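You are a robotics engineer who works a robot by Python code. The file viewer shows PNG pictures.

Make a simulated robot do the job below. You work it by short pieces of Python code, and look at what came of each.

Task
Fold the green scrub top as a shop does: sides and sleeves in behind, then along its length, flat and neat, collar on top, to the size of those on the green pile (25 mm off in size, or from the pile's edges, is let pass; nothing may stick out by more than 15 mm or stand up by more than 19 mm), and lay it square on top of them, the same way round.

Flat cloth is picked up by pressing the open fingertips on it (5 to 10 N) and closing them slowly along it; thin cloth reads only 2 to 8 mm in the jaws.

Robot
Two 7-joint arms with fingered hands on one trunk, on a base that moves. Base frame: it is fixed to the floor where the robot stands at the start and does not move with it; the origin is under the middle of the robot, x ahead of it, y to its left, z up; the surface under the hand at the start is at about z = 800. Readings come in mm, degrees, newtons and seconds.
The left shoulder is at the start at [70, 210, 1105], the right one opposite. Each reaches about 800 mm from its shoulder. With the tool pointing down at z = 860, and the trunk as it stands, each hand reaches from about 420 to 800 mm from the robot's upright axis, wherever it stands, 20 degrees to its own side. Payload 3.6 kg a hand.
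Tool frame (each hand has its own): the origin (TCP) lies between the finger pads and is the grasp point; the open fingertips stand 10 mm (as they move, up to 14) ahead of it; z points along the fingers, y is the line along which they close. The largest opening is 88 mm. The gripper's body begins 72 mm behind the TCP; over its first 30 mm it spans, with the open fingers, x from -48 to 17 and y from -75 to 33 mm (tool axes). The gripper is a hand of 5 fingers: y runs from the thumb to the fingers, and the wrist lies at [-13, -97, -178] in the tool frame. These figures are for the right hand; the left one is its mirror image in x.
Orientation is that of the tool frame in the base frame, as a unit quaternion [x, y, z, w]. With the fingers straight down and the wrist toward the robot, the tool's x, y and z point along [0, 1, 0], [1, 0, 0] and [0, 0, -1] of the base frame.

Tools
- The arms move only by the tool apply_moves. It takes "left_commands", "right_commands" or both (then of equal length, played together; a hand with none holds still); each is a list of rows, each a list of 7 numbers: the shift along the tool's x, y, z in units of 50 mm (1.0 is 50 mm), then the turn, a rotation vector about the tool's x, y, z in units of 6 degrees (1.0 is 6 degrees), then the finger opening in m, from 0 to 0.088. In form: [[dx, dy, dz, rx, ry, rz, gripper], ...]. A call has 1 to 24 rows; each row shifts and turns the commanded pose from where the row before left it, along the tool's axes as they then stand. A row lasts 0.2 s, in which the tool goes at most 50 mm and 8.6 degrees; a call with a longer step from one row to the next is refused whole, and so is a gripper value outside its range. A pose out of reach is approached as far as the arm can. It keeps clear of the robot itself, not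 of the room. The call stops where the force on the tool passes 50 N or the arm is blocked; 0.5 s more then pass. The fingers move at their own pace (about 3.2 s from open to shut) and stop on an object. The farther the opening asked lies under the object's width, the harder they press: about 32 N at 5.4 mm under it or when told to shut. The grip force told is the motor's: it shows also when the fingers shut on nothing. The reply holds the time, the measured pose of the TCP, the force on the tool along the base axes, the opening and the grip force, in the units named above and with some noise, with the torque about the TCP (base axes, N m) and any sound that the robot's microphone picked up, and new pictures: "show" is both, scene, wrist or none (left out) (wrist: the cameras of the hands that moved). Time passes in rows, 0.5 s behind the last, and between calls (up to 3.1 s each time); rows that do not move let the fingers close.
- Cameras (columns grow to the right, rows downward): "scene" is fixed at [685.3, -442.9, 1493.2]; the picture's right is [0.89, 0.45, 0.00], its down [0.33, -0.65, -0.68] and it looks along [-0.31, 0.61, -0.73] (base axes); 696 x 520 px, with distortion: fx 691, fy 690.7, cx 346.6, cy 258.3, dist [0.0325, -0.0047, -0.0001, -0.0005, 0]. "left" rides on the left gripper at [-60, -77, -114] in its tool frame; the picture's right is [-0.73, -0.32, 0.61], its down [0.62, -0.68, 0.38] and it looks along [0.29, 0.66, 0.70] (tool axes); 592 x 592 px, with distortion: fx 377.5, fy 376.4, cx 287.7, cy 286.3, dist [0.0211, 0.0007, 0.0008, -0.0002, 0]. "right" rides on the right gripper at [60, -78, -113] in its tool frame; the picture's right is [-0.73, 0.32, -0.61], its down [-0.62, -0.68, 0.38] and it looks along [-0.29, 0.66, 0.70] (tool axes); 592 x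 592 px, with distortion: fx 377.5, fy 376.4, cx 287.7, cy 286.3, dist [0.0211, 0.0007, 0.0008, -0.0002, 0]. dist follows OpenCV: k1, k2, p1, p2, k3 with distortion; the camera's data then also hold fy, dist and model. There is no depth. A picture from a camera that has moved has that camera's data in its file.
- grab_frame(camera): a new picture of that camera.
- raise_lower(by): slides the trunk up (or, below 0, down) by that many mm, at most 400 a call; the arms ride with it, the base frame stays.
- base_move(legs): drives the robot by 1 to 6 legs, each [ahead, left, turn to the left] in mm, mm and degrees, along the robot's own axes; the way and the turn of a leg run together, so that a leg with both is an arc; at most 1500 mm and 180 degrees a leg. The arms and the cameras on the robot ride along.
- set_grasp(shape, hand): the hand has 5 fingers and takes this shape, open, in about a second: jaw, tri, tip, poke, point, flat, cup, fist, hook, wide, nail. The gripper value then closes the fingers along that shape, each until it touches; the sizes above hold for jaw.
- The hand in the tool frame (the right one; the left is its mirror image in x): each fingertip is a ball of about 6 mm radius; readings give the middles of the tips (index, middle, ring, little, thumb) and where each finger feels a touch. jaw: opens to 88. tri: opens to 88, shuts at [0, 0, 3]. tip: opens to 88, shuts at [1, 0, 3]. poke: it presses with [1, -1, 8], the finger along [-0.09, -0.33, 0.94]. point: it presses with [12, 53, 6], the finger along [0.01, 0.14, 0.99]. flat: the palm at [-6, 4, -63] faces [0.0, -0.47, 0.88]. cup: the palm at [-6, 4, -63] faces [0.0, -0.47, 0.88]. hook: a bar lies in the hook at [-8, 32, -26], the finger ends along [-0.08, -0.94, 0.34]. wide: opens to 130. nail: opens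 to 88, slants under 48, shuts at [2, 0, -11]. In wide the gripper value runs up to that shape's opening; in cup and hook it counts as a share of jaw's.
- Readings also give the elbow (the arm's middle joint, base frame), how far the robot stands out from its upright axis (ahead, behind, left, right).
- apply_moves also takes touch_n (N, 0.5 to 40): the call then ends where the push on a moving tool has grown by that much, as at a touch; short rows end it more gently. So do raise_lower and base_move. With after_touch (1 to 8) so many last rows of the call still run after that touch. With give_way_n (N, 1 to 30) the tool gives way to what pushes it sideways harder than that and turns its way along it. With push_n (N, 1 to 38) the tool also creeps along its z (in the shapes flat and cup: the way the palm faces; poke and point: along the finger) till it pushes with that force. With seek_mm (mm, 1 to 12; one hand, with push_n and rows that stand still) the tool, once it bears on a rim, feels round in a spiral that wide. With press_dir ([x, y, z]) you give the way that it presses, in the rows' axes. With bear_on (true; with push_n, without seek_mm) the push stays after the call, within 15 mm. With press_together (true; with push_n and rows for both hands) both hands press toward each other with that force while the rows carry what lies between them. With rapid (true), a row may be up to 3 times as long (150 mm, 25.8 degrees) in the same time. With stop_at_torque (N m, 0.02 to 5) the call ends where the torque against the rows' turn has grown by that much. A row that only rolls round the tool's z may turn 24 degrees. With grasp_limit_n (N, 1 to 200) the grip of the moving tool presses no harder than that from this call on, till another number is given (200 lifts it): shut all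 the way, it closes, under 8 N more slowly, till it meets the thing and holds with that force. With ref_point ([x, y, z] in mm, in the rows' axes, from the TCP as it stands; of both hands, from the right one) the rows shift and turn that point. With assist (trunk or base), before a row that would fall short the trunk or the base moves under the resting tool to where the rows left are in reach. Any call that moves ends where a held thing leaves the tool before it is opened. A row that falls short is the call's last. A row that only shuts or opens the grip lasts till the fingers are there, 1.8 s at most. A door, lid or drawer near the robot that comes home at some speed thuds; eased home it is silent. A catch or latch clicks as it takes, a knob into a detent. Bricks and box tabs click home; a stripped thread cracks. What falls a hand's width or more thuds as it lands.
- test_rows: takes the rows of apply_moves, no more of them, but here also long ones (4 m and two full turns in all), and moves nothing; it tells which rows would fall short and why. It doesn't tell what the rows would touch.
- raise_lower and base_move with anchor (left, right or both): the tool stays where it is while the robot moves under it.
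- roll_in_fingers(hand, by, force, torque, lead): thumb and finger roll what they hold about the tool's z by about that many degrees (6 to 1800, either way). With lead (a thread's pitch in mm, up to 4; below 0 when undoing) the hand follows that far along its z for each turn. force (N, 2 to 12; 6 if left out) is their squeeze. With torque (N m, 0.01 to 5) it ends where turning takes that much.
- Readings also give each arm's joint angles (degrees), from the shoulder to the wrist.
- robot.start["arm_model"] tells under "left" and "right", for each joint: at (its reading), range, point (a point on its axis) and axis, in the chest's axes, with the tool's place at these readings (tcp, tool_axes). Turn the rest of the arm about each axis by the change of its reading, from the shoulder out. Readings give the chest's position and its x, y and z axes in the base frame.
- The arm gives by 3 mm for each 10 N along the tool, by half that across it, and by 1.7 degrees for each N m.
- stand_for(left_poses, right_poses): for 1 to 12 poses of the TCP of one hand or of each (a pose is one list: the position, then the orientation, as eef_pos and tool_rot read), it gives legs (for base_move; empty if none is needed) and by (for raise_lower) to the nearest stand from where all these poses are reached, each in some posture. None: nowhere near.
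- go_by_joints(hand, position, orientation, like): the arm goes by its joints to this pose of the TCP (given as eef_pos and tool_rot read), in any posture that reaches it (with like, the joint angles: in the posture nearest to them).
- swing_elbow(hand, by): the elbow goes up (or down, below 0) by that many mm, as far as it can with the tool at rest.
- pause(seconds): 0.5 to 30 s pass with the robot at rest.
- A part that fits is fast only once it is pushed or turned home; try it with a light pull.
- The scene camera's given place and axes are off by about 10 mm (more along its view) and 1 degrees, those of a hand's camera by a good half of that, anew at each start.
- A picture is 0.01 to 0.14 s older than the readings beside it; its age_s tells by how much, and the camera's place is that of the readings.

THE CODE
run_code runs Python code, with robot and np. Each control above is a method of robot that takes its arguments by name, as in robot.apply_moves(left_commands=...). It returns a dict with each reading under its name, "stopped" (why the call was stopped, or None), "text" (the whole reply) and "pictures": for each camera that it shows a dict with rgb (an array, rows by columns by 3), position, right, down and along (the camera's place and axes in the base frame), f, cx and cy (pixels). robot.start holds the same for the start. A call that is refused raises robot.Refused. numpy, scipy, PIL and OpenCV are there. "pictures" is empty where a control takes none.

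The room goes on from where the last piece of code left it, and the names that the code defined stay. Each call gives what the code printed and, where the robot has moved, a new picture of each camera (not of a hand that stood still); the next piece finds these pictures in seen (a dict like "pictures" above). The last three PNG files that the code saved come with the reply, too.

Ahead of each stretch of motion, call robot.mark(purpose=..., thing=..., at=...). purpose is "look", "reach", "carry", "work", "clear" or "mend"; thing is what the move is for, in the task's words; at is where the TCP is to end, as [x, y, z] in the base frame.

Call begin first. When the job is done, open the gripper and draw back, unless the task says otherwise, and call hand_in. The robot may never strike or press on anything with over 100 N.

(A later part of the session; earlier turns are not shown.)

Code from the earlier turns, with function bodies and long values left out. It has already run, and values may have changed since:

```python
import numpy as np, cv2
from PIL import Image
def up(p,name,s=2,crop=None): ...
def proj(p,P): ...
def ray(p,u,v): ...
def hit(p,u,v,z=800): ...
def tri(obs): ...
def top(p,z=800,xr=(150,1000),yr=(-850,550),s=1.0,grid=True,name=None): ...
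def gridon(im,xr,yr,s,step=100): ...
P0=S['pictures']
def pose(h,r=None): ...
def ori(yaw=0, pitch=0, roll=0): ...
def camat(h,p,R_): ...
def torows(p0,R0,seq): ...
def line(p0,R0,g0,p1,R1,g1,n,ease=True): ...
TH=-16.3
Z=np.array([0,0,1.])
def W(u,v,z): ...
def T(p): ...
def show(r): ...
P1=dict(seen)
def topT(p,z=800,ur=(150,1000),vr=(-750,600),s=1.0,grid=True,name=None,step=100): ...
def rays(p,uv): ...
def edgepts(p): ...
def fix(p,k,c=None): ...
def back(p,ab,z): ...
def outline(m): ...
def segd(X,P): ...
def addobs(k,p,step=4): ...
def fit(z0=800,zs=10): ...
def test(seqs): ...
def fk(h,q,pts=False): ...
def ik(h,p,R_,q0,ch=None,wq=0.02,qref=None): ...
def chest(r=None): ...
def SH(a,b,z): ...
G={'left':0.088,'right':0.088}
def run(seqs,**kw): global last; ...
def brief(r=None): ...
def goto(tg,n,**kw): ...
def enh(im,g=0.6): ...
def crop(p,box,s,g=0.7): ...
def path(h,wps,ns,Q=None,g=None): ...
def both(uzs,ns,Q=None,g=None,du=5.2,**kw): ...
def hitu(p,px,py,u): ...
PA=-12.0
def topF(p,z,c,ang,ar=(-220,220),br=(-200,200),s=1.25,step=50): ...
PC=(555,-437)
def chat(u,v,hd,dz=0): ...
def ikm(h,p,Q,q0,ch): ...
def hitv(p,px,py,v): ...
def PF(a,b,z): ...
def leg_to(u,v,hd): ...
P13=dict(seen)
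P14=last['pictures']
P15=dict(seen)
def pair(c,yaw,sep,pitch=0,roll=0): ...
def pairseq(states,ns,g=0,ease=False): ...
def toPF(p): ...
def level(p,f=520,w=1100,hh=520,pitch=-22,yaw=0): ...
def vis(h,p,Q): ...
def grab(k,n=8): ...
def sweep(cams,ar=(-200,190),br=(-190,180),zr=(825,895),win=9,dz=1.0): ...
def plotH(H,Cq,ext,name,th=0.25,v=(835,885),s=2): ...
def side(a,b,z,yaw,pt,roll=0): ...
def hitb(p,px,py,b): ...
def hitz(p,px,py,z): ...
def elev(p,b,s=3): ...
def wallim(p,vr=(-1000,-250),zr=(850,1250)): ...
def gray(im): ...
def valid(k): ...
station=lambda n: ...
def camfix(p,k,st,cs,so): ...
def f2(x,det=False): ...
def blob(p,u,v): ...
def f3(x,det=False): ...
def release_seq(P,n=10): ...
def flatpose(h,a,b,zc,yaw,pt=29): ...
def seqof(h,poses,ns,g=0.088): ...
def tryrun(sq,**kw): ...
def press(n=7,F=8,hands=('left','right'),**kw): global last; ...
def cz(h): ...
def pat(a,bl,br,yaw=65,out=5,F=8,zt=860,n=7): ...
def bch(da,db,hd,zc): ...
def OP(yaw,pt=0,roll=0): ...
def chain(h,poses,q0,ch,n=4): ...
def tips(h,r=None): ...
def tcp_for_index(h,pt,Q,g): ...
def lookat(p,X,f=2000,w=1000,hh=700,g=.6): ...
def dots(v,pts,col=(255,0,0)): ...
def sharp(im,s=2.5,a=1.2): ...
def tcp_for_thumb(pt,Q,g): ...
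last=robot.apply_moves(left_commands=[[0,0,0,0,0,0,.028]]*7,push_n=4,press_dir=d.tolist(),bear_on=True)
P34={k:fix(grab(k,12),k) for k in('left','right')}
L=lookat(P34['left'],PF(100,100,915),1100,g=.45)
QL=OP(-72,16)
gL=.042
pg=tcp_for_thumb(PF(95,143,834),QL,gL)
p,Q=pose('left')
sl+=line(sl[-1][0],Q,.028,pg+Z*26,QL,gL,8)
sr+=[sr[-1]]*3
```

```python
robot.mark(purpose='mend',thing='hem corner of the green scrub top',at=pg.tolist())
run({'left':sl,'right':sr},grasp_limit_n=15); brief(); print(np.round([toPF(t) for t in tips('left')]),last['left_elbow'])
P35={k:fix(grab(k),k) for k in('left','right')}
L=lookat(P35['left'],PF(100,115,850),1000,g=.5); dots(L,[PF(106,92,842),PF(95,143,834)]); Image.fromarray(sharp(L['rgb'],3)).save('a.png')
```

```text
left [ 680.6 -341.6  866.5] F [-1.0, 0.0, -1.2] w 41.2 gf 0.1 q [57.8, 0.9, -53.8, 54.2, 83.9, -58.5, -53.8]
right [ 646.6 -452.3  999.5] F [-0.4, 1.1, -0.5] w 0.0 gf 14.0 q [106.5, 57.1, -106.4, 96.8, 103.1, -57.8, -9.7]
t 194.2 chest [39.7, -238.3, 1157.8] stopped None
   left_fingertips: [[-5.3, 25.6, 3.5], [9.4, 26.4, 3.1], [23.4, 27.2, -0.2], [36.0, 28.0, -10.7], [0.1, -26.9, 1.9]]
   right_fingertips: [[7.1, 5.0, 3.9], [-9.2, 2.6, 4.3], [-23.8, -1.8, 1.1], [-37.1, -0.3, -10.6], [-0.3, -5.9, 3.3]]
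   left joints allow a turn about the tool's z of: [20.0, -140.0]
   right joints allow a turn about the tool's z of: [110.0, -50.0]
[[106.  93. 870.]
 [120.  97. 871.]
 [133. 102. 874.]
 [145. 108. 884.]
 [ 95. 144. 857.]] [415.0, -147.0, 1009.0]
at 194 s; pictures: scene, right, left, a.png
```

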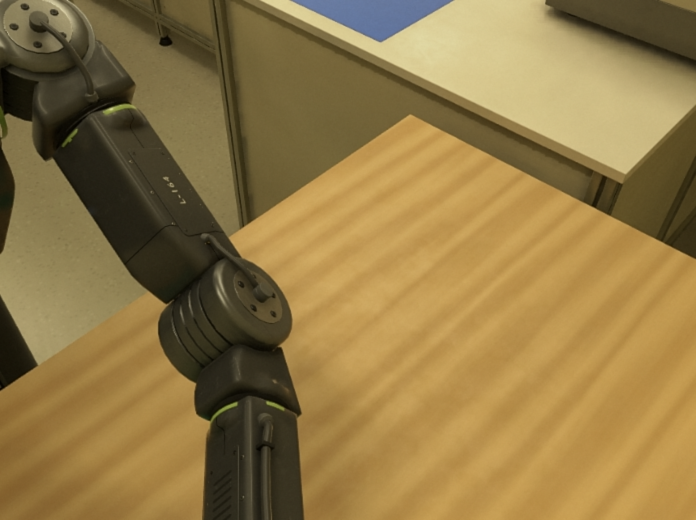

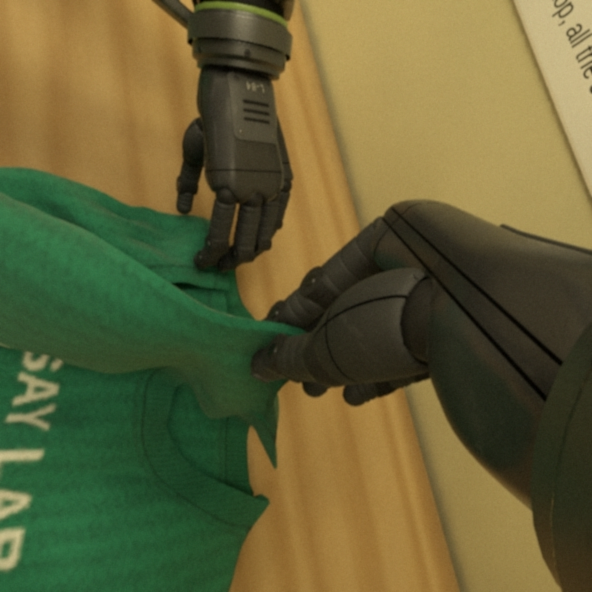

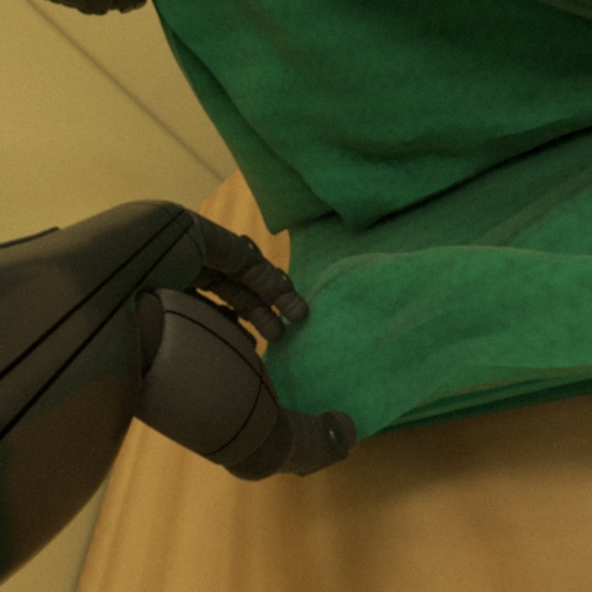

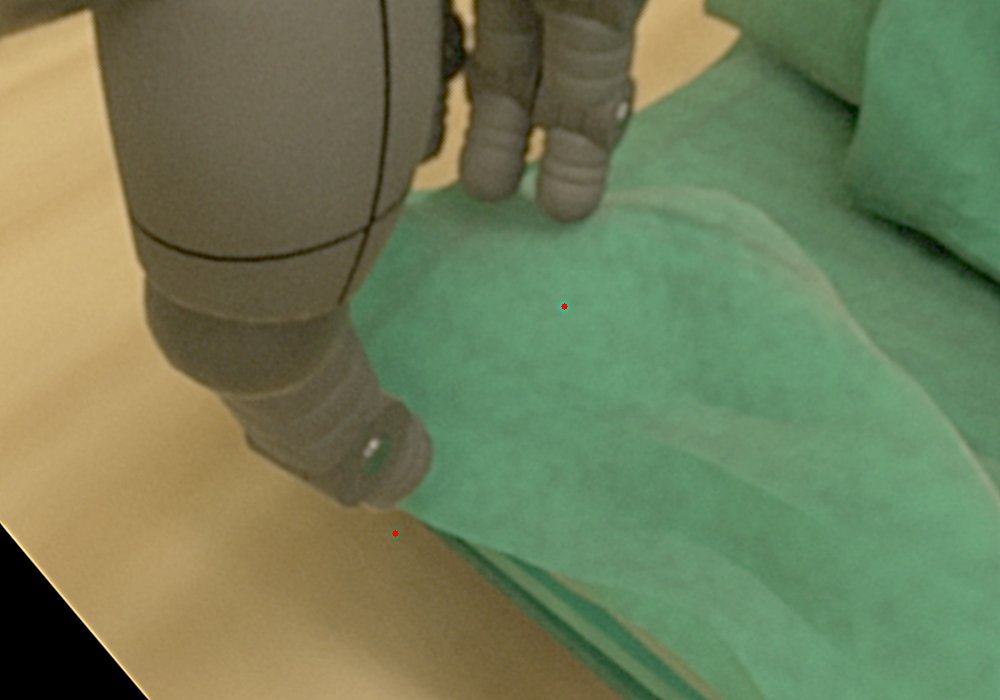

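```python
def dPF(a,b,z): return PF(a,b,z)-PF(0,0,0)
p,Q=pose('left'); pg2=pg+dPF(1,4,3)
run({'left':line(p,Q,gL,p+dPF(1,4,-5),QL,gL,1)+line(p+dPF(1,4,-5),QL,gL,pg2,QL,gL,3)})
d=pose('left')[1].inv().apply([0,0,-1.]); Qi=pose('left')[1].inv()
rows=[[0,0,0,0,0,0,gL]]*6
fh=QL.apply([0,1,0]); fh[2]=0; fh/=np.linalg.norm(fh)
for g in np.linspace(gL,0,11)[1:]:
    s=Qi.apply(-fh*0.3*4.2+Z*0.1*4.2)/50; rows.append([*map(float,s),0,0,0,float(g)])
rows+=[[0,0,0,0,0,0,0]]*2
last=robot.apply_moves(left_commands=rows,push_n=6,press_dir=d.tolist(),grasp_limit_n=15); G['left']=0
brief(); print(np.round([toPF(t) for t in tips('left')]))
```

```text
left [ 680.6 -327.2  848.9] F [-0.2, -4.6, 6.9] w 13.2 gf 14.7 q [55.6, 2.3, -52.7, 54.1, 84.5, -58.2, -57.2]
right [ 646.4 -452.3  999.5] F [-0.3, 0.5, -0.5] w 0.0 gf 14.9 q [106.5, 57.0, -106.4, 96.6, 103.2, -57.8, -9.7]
t 199.3 chest [38.9, -238.4, 1157.8] stopped None
   left_mean force: [-1.03, -4.44, 6.47]
   left_fingertips: [[-5.0, 11.7, 3.0], [9.2, 13.7, 1.8], [23.4, 8.0, 0.0], [36.4, 9.4, -10.4], [-3.0, -2.7, -1.1]]
   right_mean force: [-0.1, 0.53, -0.39]
   right_fingertips: [[7.1, 5.0, 3.9], [-9.2, 2.6, 4.3], [-23.8, -1.8, 1.1], [-37.1, -0.3, -10.6], [-0.3, -5.9, 3.3]]
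   left joints allow a turn about the tool's z of: [20.0, -100.0]
[[ 99. 120. 849.]
 [113. 123. 851.]
 [125. 133. 851.]
 [137. 139. 861.]
 [ 96. 135. 849.]]
at 199 s; pictures: scene, left
```

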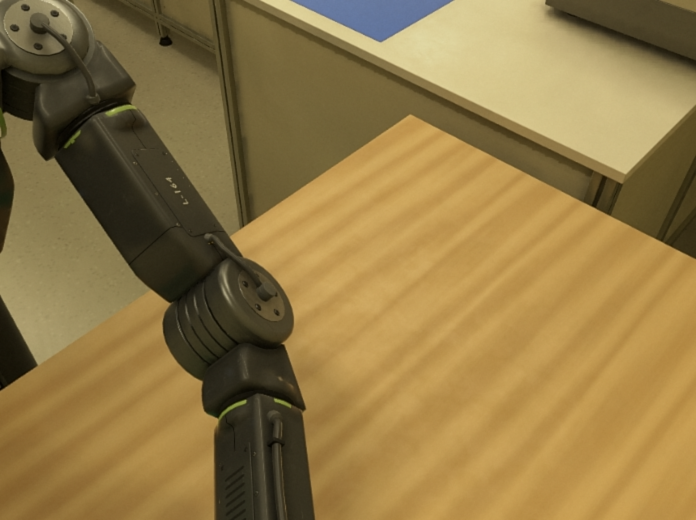

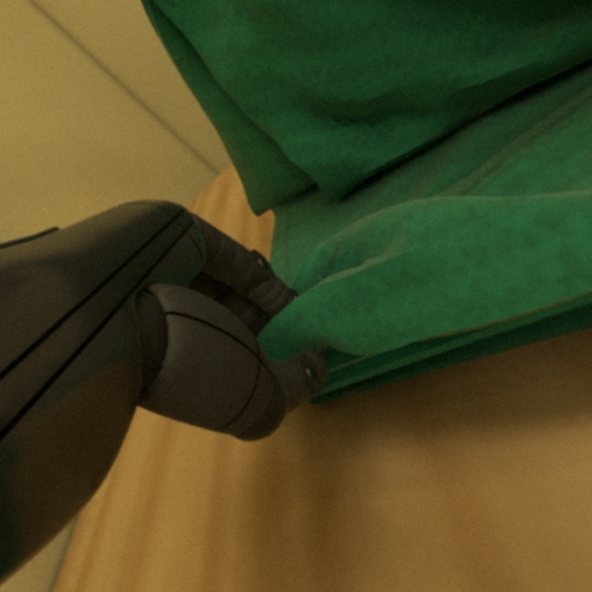

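```python
p,Q=pose('left')
run({'left':line(p,Q,0,p+dPF(0,10,25),Q,0,4,ease=False)+line(p+dPF(0,10,25),Q,0,p+dPF(-5,25,65),OP(-66,14),0,4,ease=False)}); brief()
P36={k:fix(grab(k),k) for k in('left','right')}
Image.fromarray(np.hstack([enh(P36[k]['rgb'],.55) for k in('left','right')])).save('a.png')
```

```text
left [ 679.9 -300.   911.1] F [-1.3, -1.2, -1.4] w 9.2 gf 6.5 q [58.4, 9.7, -53.1, 70.1, 78.1, -61.3, -37.6]
right [ 646.5 -452.1  999.6] F [-0.2, 0.4, -0.4] w 0.0 gf 14.7 q [106.5, 57.1, -106.4, 96.7, 103.2, -57.8, -9.7]
t 201.4 chest [39.6, -238.0, 1157.8] stopped None
   left_fingertips: [[-5.3, 9.4, 3.8], [9.5, 9.5, 3.0], [22.9, 5.3, 0.3], [35.4, 6.1, -9.7], [-1.5, -4.7, 1.1]]
   right_fingertips: [[7.1, 5.0, 3.9], [-9.2, 2.6, 4.3], [-23.8, -1.8, 1.1], [-37.1, -0.3, -10.6], [-0.3, -5.9, 3.3]]
   left joints allow a turn about the tool's z of: [40.0, -150.0]
at 204 s; pictures: scene, left, a.png
```

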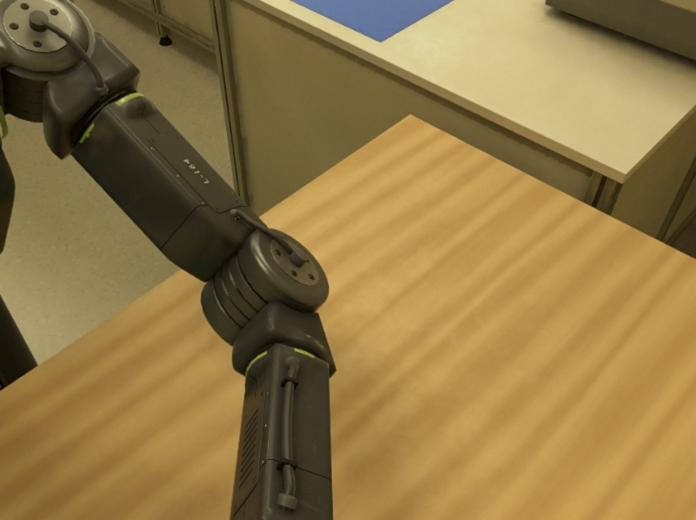

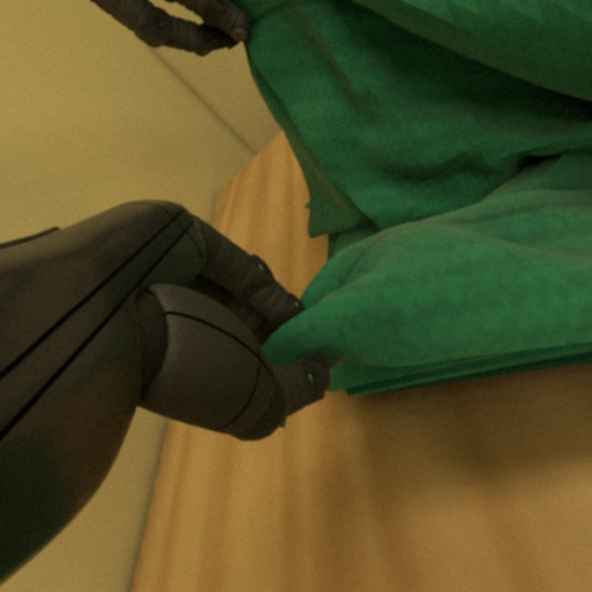

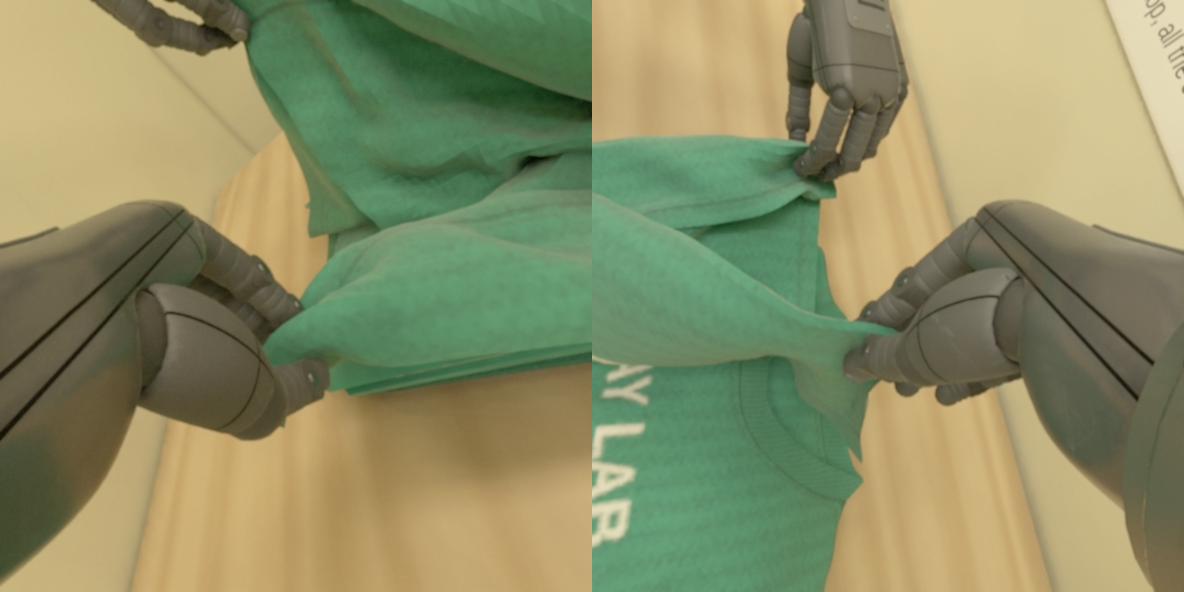

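```python
def OT(yaw,pt=0,roll=0): return ori(TH+yaw,pt,roll)
pl,Ql=pose('left'); pr,Qr=pose('right')
sl=[(pl,Ql,0)]+line(pl,Ql,0,W(600,-110,1135),OT(-35,14),0,15)
sr=[(pr,Qr,0)]+line(pr,Qr,0,W(600,-440,1135),OT(30,10),0,15)
test({'left':sl,'right':sr})
ch=chest()
for h,s in(('left',sl),('right',sr)):
    sg=1 if h=='left' else -1
    print(chain(h,[s[-1][:2],(W(590,-216+sg*295,1135),OT(0,14))],last[h+'_joint angles'],ch))
```

```text
every row is in reach
left fingertips at the last pose, as now bent (base frame): [[548.0, -285.0, 1134.0], [559.0, -276.0, 1134.0], [567.0, -264.0, 1136.0], [575.0, -254.0, 1146.0], [541.0, -271.0, 1132.0]]
right fingertips at the last pose, as now bent (base frame): [[457.0, -582.0, 1131.0], [457.0, -598.0, 1131.0], [456.0, -613.0, 1133.0], [459.0, -625.0, 1144.0], [448.0, -591.0, 1130.0]]
[([107, 56, -85, 121, 79, -59, 38], np.float64(0.0), 22, 1218), ([145, 76, -124, 126, 72, -65, 54], np.float64(0.0), 16, 1228)]
[([125, 70, -105, 117, 94, -56, 21], np.float64(0.0), 25, 1227), ([145, 76, -124, 126, 72, -66, 54], np.float64(0.0), 15, 1228)]
at 204 s; pictures: scene
```

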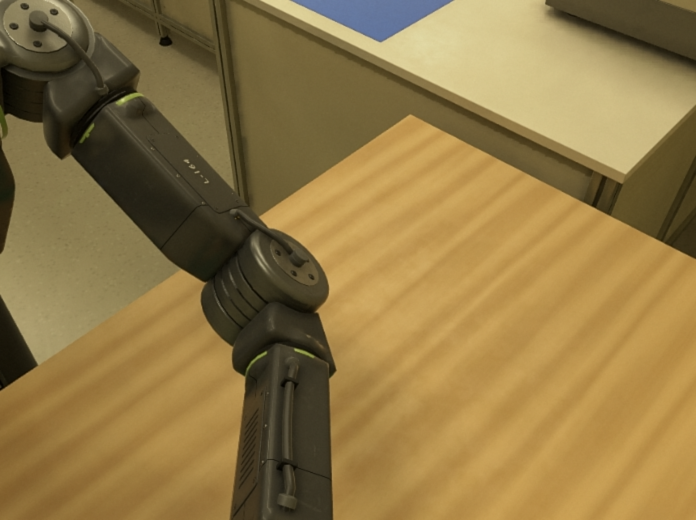

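```python
sl=[(pl,Ql,0)]+line(pl,Ql,0,W(595,-100,1135),OT(-33,22),0,15)
sr=[(pr,Qr,0)]+line(pr,Qr,0,W(595,-430,1135),OT(30,20),0,15)
robot.mark(purpose='mend',thing='green scrub top, lifted off the pile to refold it',at=W(595,-430,1375).tolist())
if tryrun({'left':sl,'right':sr},grasp_limit_n=15):
    brief()
    if not last['stopped']:
        last=robot.raise_lower(by=float(last['trunk travel left (down, up)'][1]-5)); brief()
P37={k:fix(grab(k),k) for k in('left','right')}
Image.fromarray(np.hstack([enh(P37[k]['rgb'],.55) for k in('left','right')])).save('a.png')
```

```text
left [ 595.5  -99.8 1134.1] F [-1.1, -0.8, -2.1] w 4.8 gf 6.4 q [73.8, 54.2, -48.2, 128.0, 64.5, -70.4, 36.9]
right [ 596.  -428.9 1134.8] F [-0.4, 0.1, -0.8] w 0.0 gf 15.4 q [117.7, 75.7, -97.8, 124.8, 83.7, -48.5, 27.3]
t 207.9 chest [39.2, -237.0, 1157.8] stopped None
   left_fingertips: [[-4.9, 9.0, 3.9], [10.2, 8.8, 2.3], [22.8, 3.8, 0.6], [36.6, 4.5, -10.7], [0.7, -6.3, 1.8]]
   right_fingertips: [[7.1, 5.0, 3.9], [-9.2, 2.6, 4.3], [-23.8, -1.8, 1.1], [-37.1, -0.3, -10.6], [-0.3, -5.9, 3.3]]
   left joints allow a turn about the tool's z of: [120.0, -150.0]
   right joints allow a turn about the tool's z of: [130.0, -90.0]
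left [ 595.7  -99.8 1375. ] F [-1.4, -0.5, -1.8] w 4.8 gf 6.7 q [74.0, 54.3, -48.4, 128.1, 64.6, -70.3, 37.0]
right [ 596.1 -428.9 1374.9] F [0.2, -0.2, -1.9] w 0.0 gf 14.8 q [119.4, 75.7, -99.7, 124.9, 83.8, -48.1, 27.4]
t 211.8 chest [39.8, -237.3, 1398.2] stopped None
   left_fingertips: [[-4.9, 9.0, 3.9], [10.2, 8.8, 2.3], [22.8, 3.8, 0.6], [36.6, 4.5, -10.7], [0.7, -6.3, 1.8]]
   right_fingertips: [[7.1, 5.0, 3.9], [-9.2, 2.6, 4.3], [-23.8, -1.8, 1.1], [-37.1, -0.3, -10.6], [-0.3, -5.9, 3.3]]
at 213 s; pictures: scene, right, left, a.png
```

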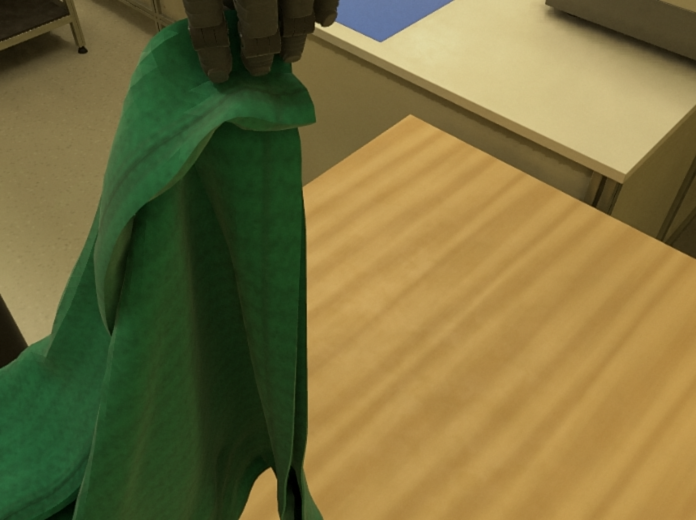

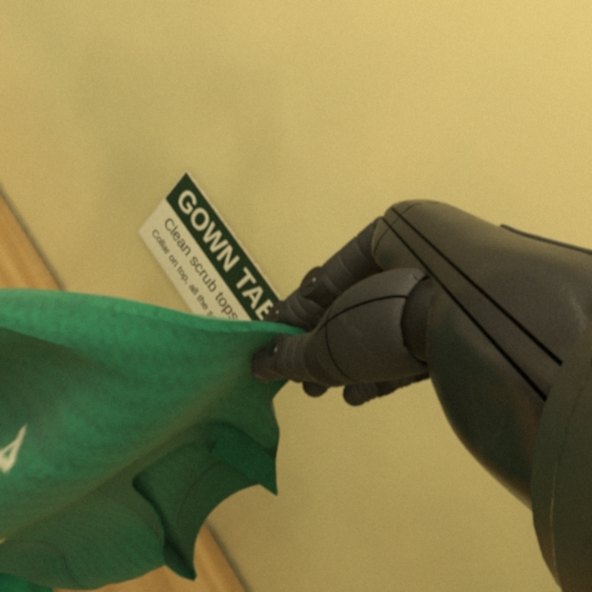

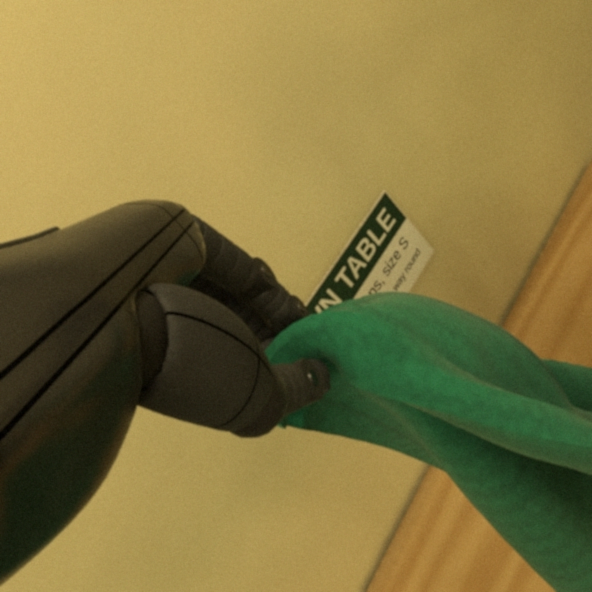

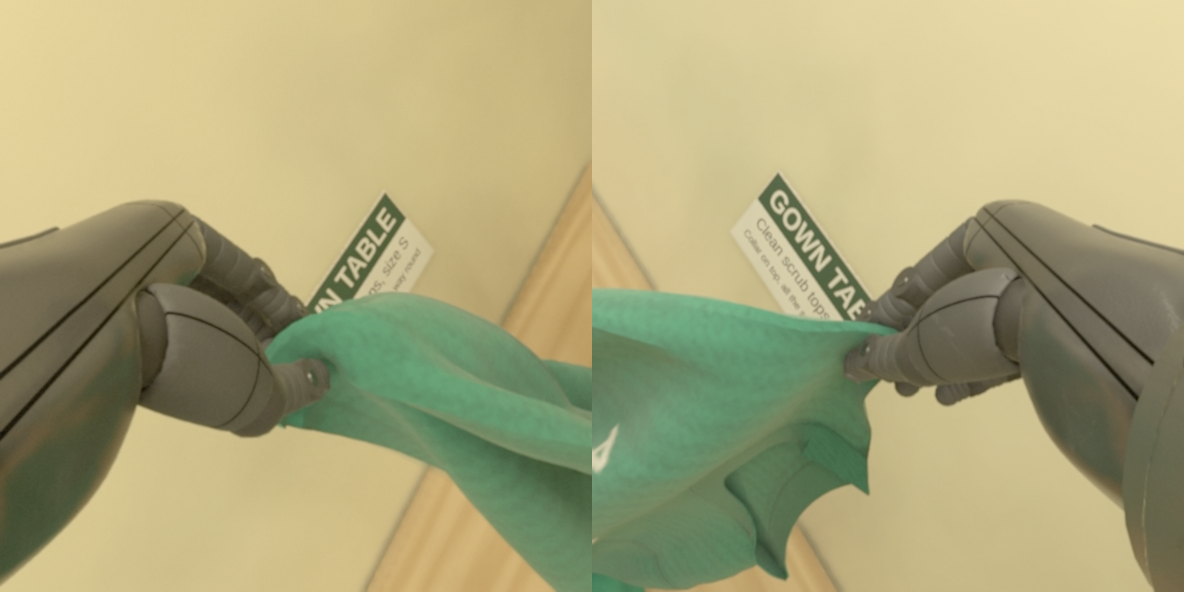

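```python
sq={'left':line(*pose('left'),0,W(600,74,1378),OT(0,22),0,12),'right':line(*pose('right'),0,W(600,-506,1378),OT(0,22),0,12)}
tryrun(sq); brief()
P38={k:fix(grab(k),k) for k in('left','right','scene')}
Image.fromarray(np.hstack([enh(P38[k]['rgb'],.55) for k in('left','right')])).save('a.png')
```

```text
left [ 599.7   73.5 1378. ] F [-0.9, -0.9, -1.2] w 4.8 gf 7.2 q [72.8, 76.8, -47.3, 130.3, 57.7, -74.5, 51.9]
right [ 599.3 -505.2 1379.2] F [0.1, 0.8, -1.0] w 0.0 gf 15.2 q [119.8, 80.0, -98.2, 130.6, 59.8, -66.3, 57.3]
t 216.6 chest [39.1, -236.5, 1398.8] stopped None
   left_fingertips: [[-4.9, 9.0, 3.9], [10.2, 8.8, 2.3], [22.8, 3.8, 0.6], [36.6, 4.5, -10.7], [-0.2, -6.4, 1.3]]
   right_fingertips: [[6.6, 4.2, 4.5], [-8.4, 1.8, 4.7], [-23.8, -1.8, 1.1], [-37.1, -0.3, -10.6], [-0.3, -5.9, 3.3]]
   left joints allow a turn about the tool's z of: [90.0, -10.0]
   right joints allow a turn about the tool's z of: [20.0, -120.0]
at 217 s; pictures: scene, right, left, a.png
```

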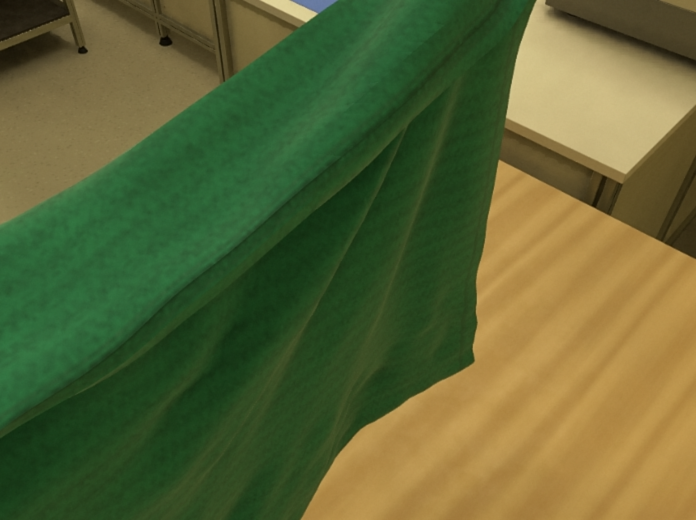

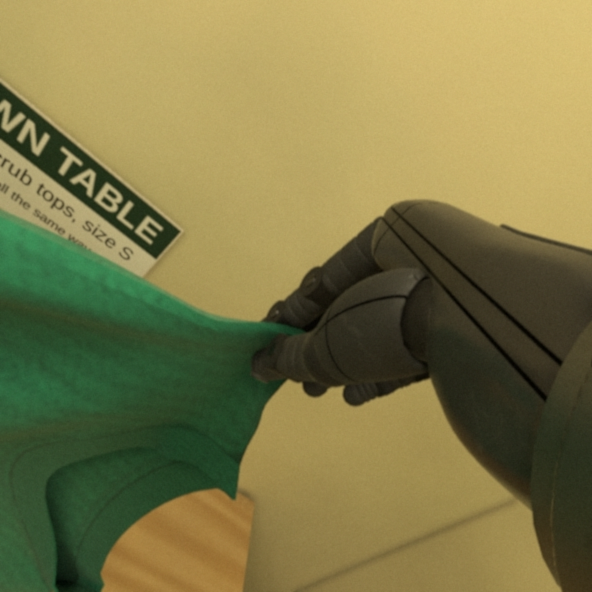

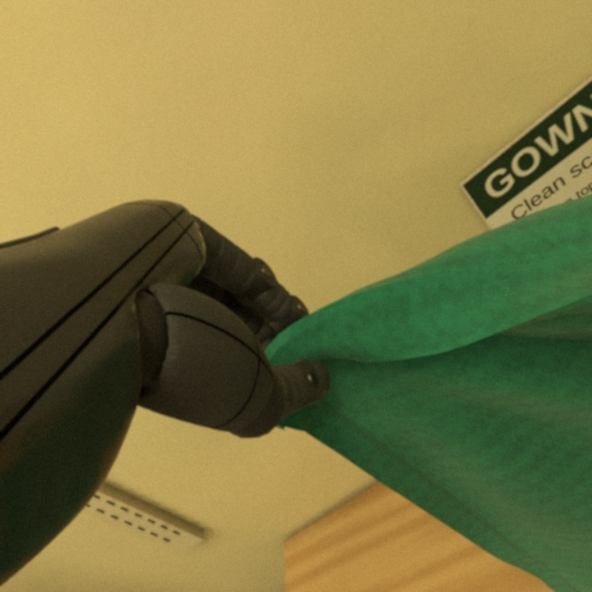

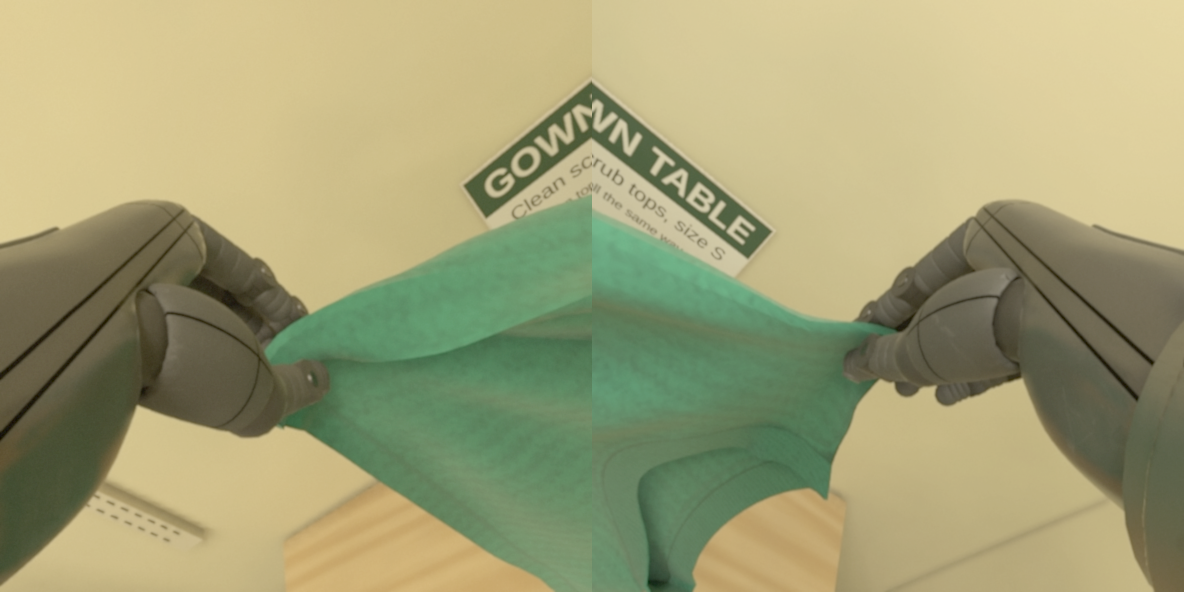

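```python
print('hem corner',hitu(P38['scene'],473,362,600),hitu(P38['scene'],473,362,585))
print('armpit?',hitu(P38['scene'],357,430,600))
print('collar tip',hitu(P38['right'],235,498,600),hitu(P38['right'],235,498,590))
print([ (k,list(P0[k].keys())[:3]) for k in P0])
ims=[]
for P in (P0,P1):
    for k in('scene','left','right'):
        if k in P: ims.append(topT(fix(P[k],k) ,801,(150,1000),(-400,600),.6))
Image.fromarray(np.vstack([np.hstack(ims[:3]),np.hstack(ims[3:6])]) if len(ims)==6 else np.hstack(ims)).save('a.png')
```

```text
hem corner [600.  169.6 897.8] [585.  201.6 850.2]
armpit? [600.  -15.5 990.5]
collar tip [ 600.  -559.4 1284.9] [ 590.  -550.2 1298.7]
[('scene', ['position', 'right', 'down']), ('right', ['position', 'right', 'down']), ('left', ['position', 'right', 'down'])]
at 217 s; pictures: a.png
```

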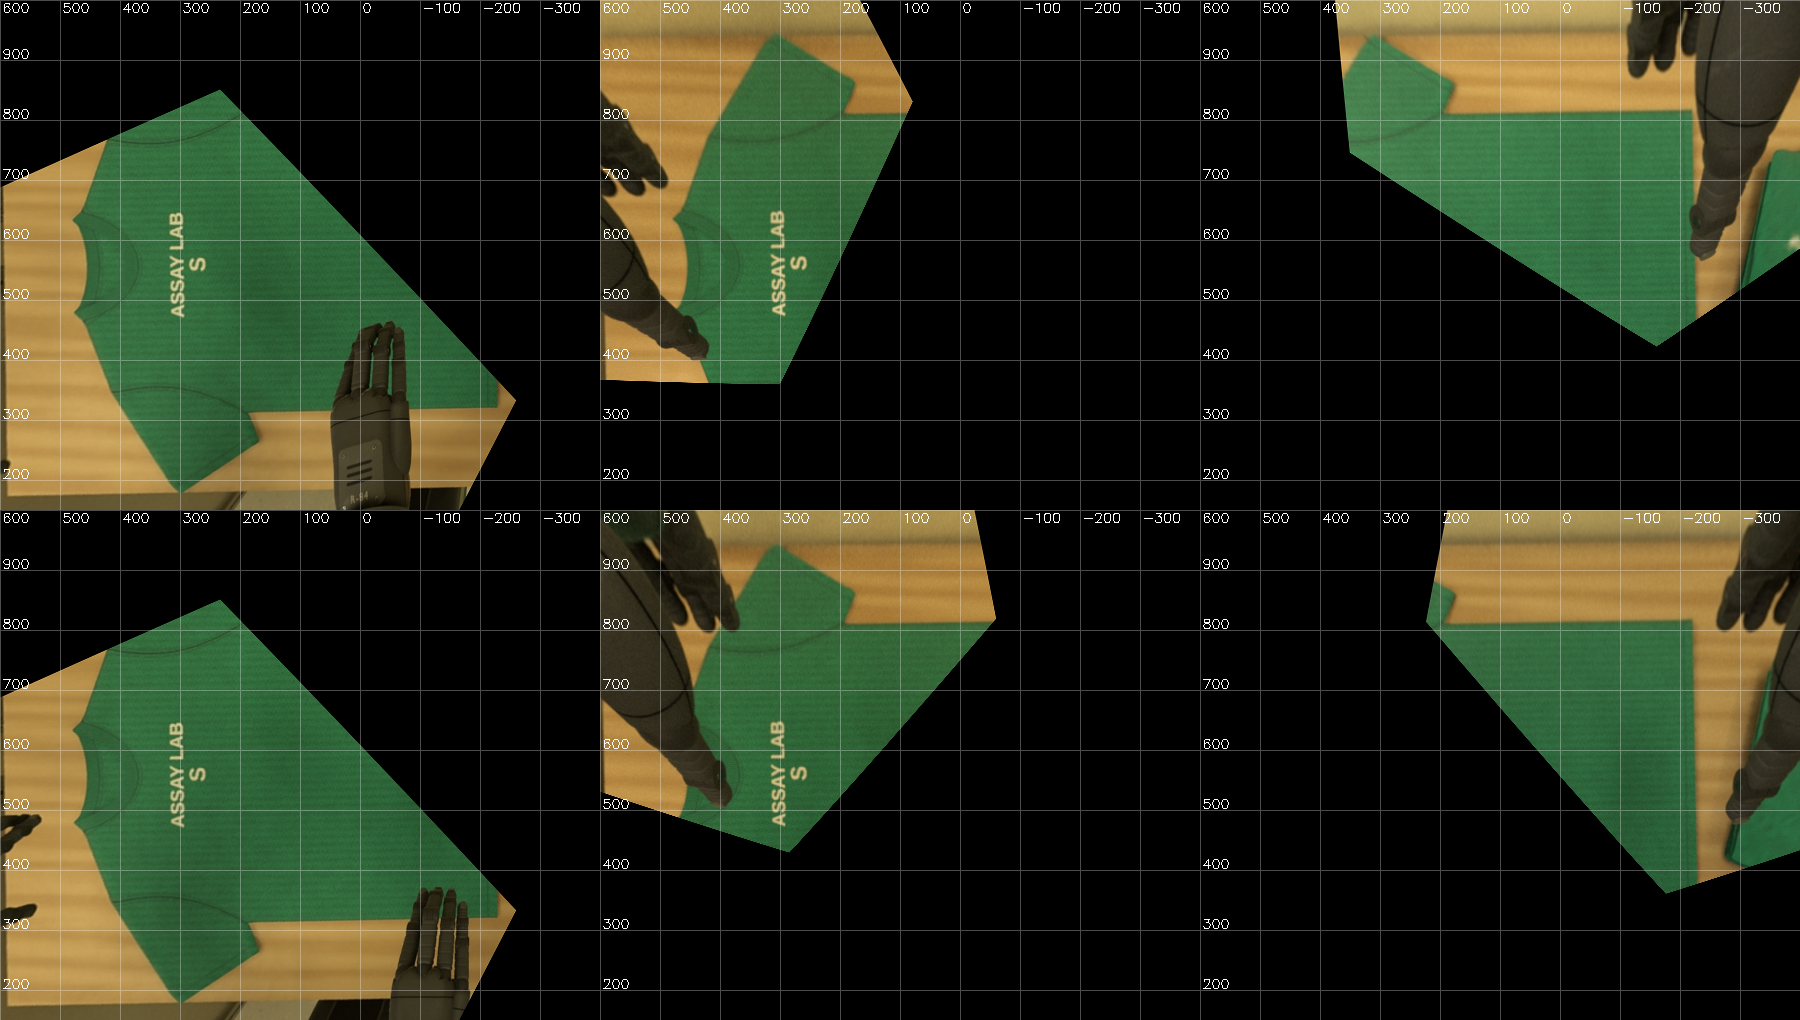

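```python
S0=fix(P0['scene'],'scene')
im1=topT(S0,0,(-1600,600),(-400,1800),.35,step=200); im2=topT(S0,850,(-800,1100),(-400,1800),.35,step=200)
Image.fromarray(np.hstack([im1,np.vstack([im2,np.zeros((im1.shape[0]-im2.shape[0],im2.shape[1],3),np.uint8)])])).save('a.png')
Image.fromarray(P0['scene']['rgb']).save('b.png')
```

```text
at 217 s; pictures: a.png, b.png
```

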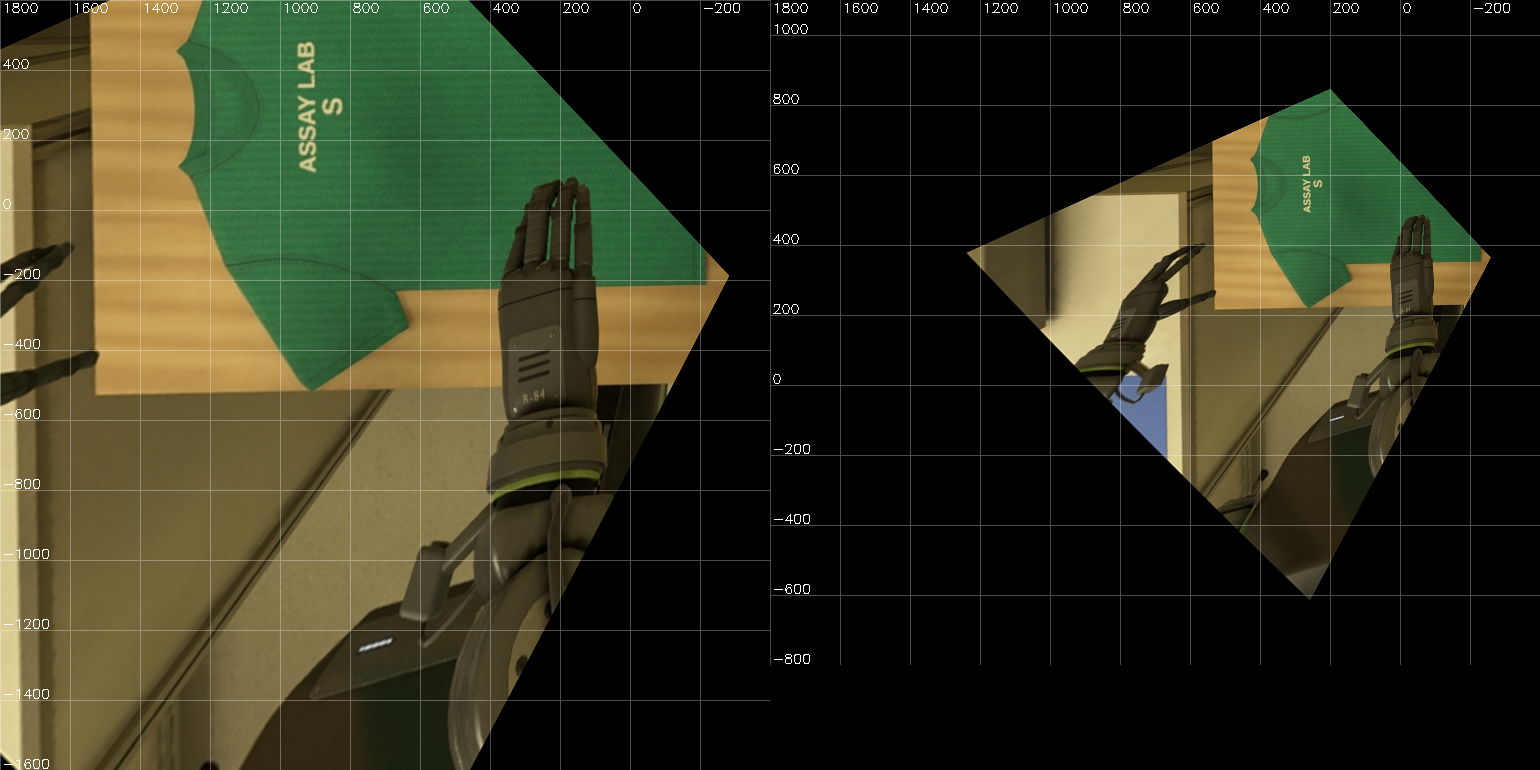

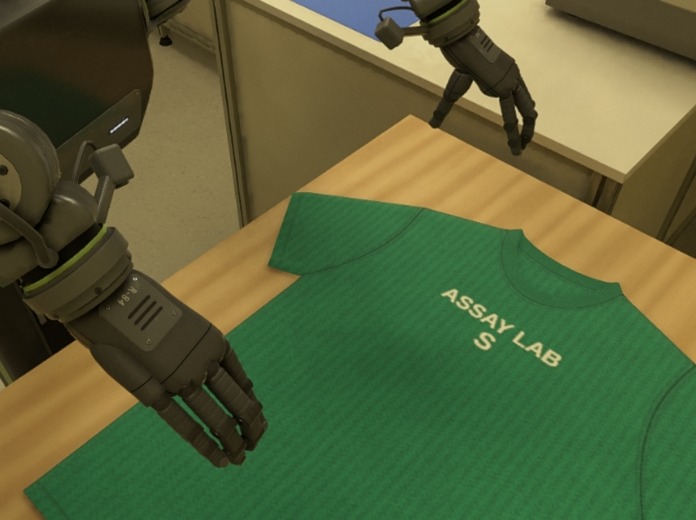

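```python
robot.mark(purpose='mend',thing='green scrub top, spread on the table again',at=W(730,-110,822).tolist())
bx,by,bh=last['robot x, y, heading']; t0=T(np.array([bx,by,0])); print(t0,bh-TH)
last=robot.base_move(legs=[[-170,400,-(bh-TH)],[-330,0,0]]); brief()
bx,by,bh=last['robot x, y, heading']; print(T(np.array([bx,by,0])),bh-TH)
```

```text
[ 100.9 -216.     0. ] 0.3000000000000007
left [ 104.3  469.8 1377.2] F [-1.0, -0.7, -1.2] w 4.8 gf 6.9 q [72.7, 76.9, -47.3, 130.3, 57.7, -74.5, 51.9]
right [  98.7 -109.4 1378.7] F [-0.6, 0.3, -1.3] w 0.0 gf 14.9 q [119.7, 80.0, -98.2, 130.4, 59.9, -66.2, 57.2]
t 222.7 chest [-326.5, 288.4, 1398.8] stopped None
   left_fingertips: [[-4.9, 9.0, 3.9], [10.2, 8.8, 2.3], [22.8, 3.8, 0.6], [36.6, 4.5, -10.7], [-0.2, -6.4, 1.3]]
   right_fingertips: [[6.6, 4.2, 4.5], [-8.4, 1.8, 4.7], [-23.8, -1.8, 1.1], [-37.1, -0.3, -10.6], [-0.3, -5.9, 3.3]]
[-397.9  185.1    0. ] -0.3999999999999986
at 223 s; pictures: scene, right, left
```

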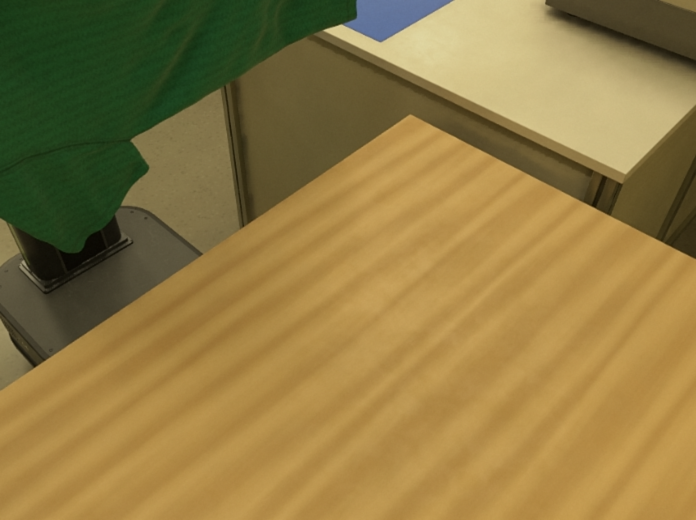

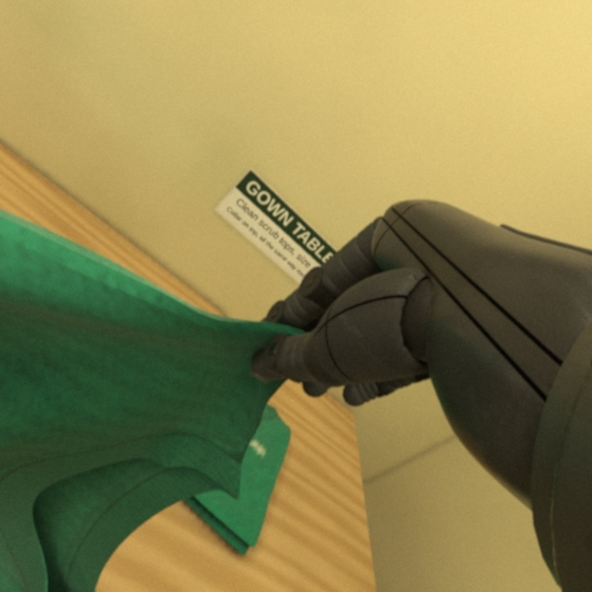

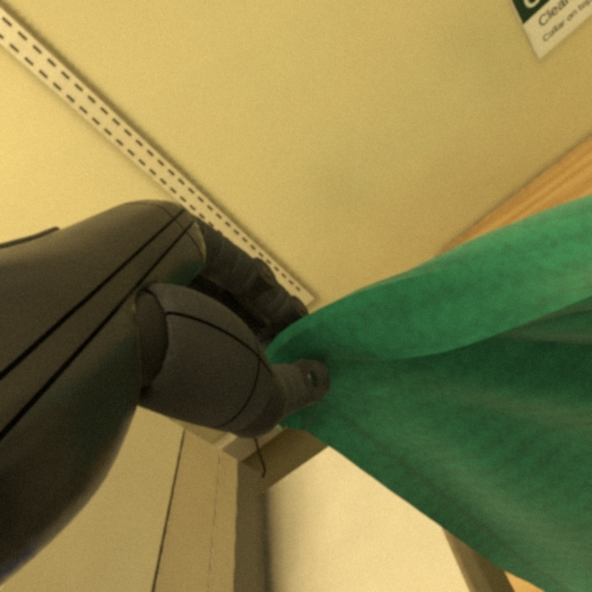

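```python
P39={k:fix(grab(k),k) for k in('left','right','scene')}
print(T(np.array(last['left_elbow'])),last['stands out'])
for nm,px in[('hem corner',(356,18)),('armpit',(133,140)),('cuff low',(149,167)),('tip',(80,253))]:
    print(nm,[np.round(hitu(P39['scene'],*px,u)) for u in(100,120)])
Image.fromarray(np.hstack([enh(P['left']['rgb'],.7) for P in(P13,P14,P15)])).save('a.png')
Image.fromarray(np.hstack([enh(P['right']['rgb'],.7) for P in(P13,P14,P15)])).save('b.png')
```

```text
[-231.3  687.7 1391. ] [530.0, 270.0, 580.0, 570.0]
hem corner [array([100., 523., 976.]), array([120., 501., 992.])]
armpit [array([100., 103., 964.]), array([120.,  93., 980.])]
cuff low [array([100., 115., 913.]), array([120., 105., 930.])]
tip [array([100., -11., 841.]), array([120., -18., 860.])]
at 226 s; pictures: a.png, b.png
```

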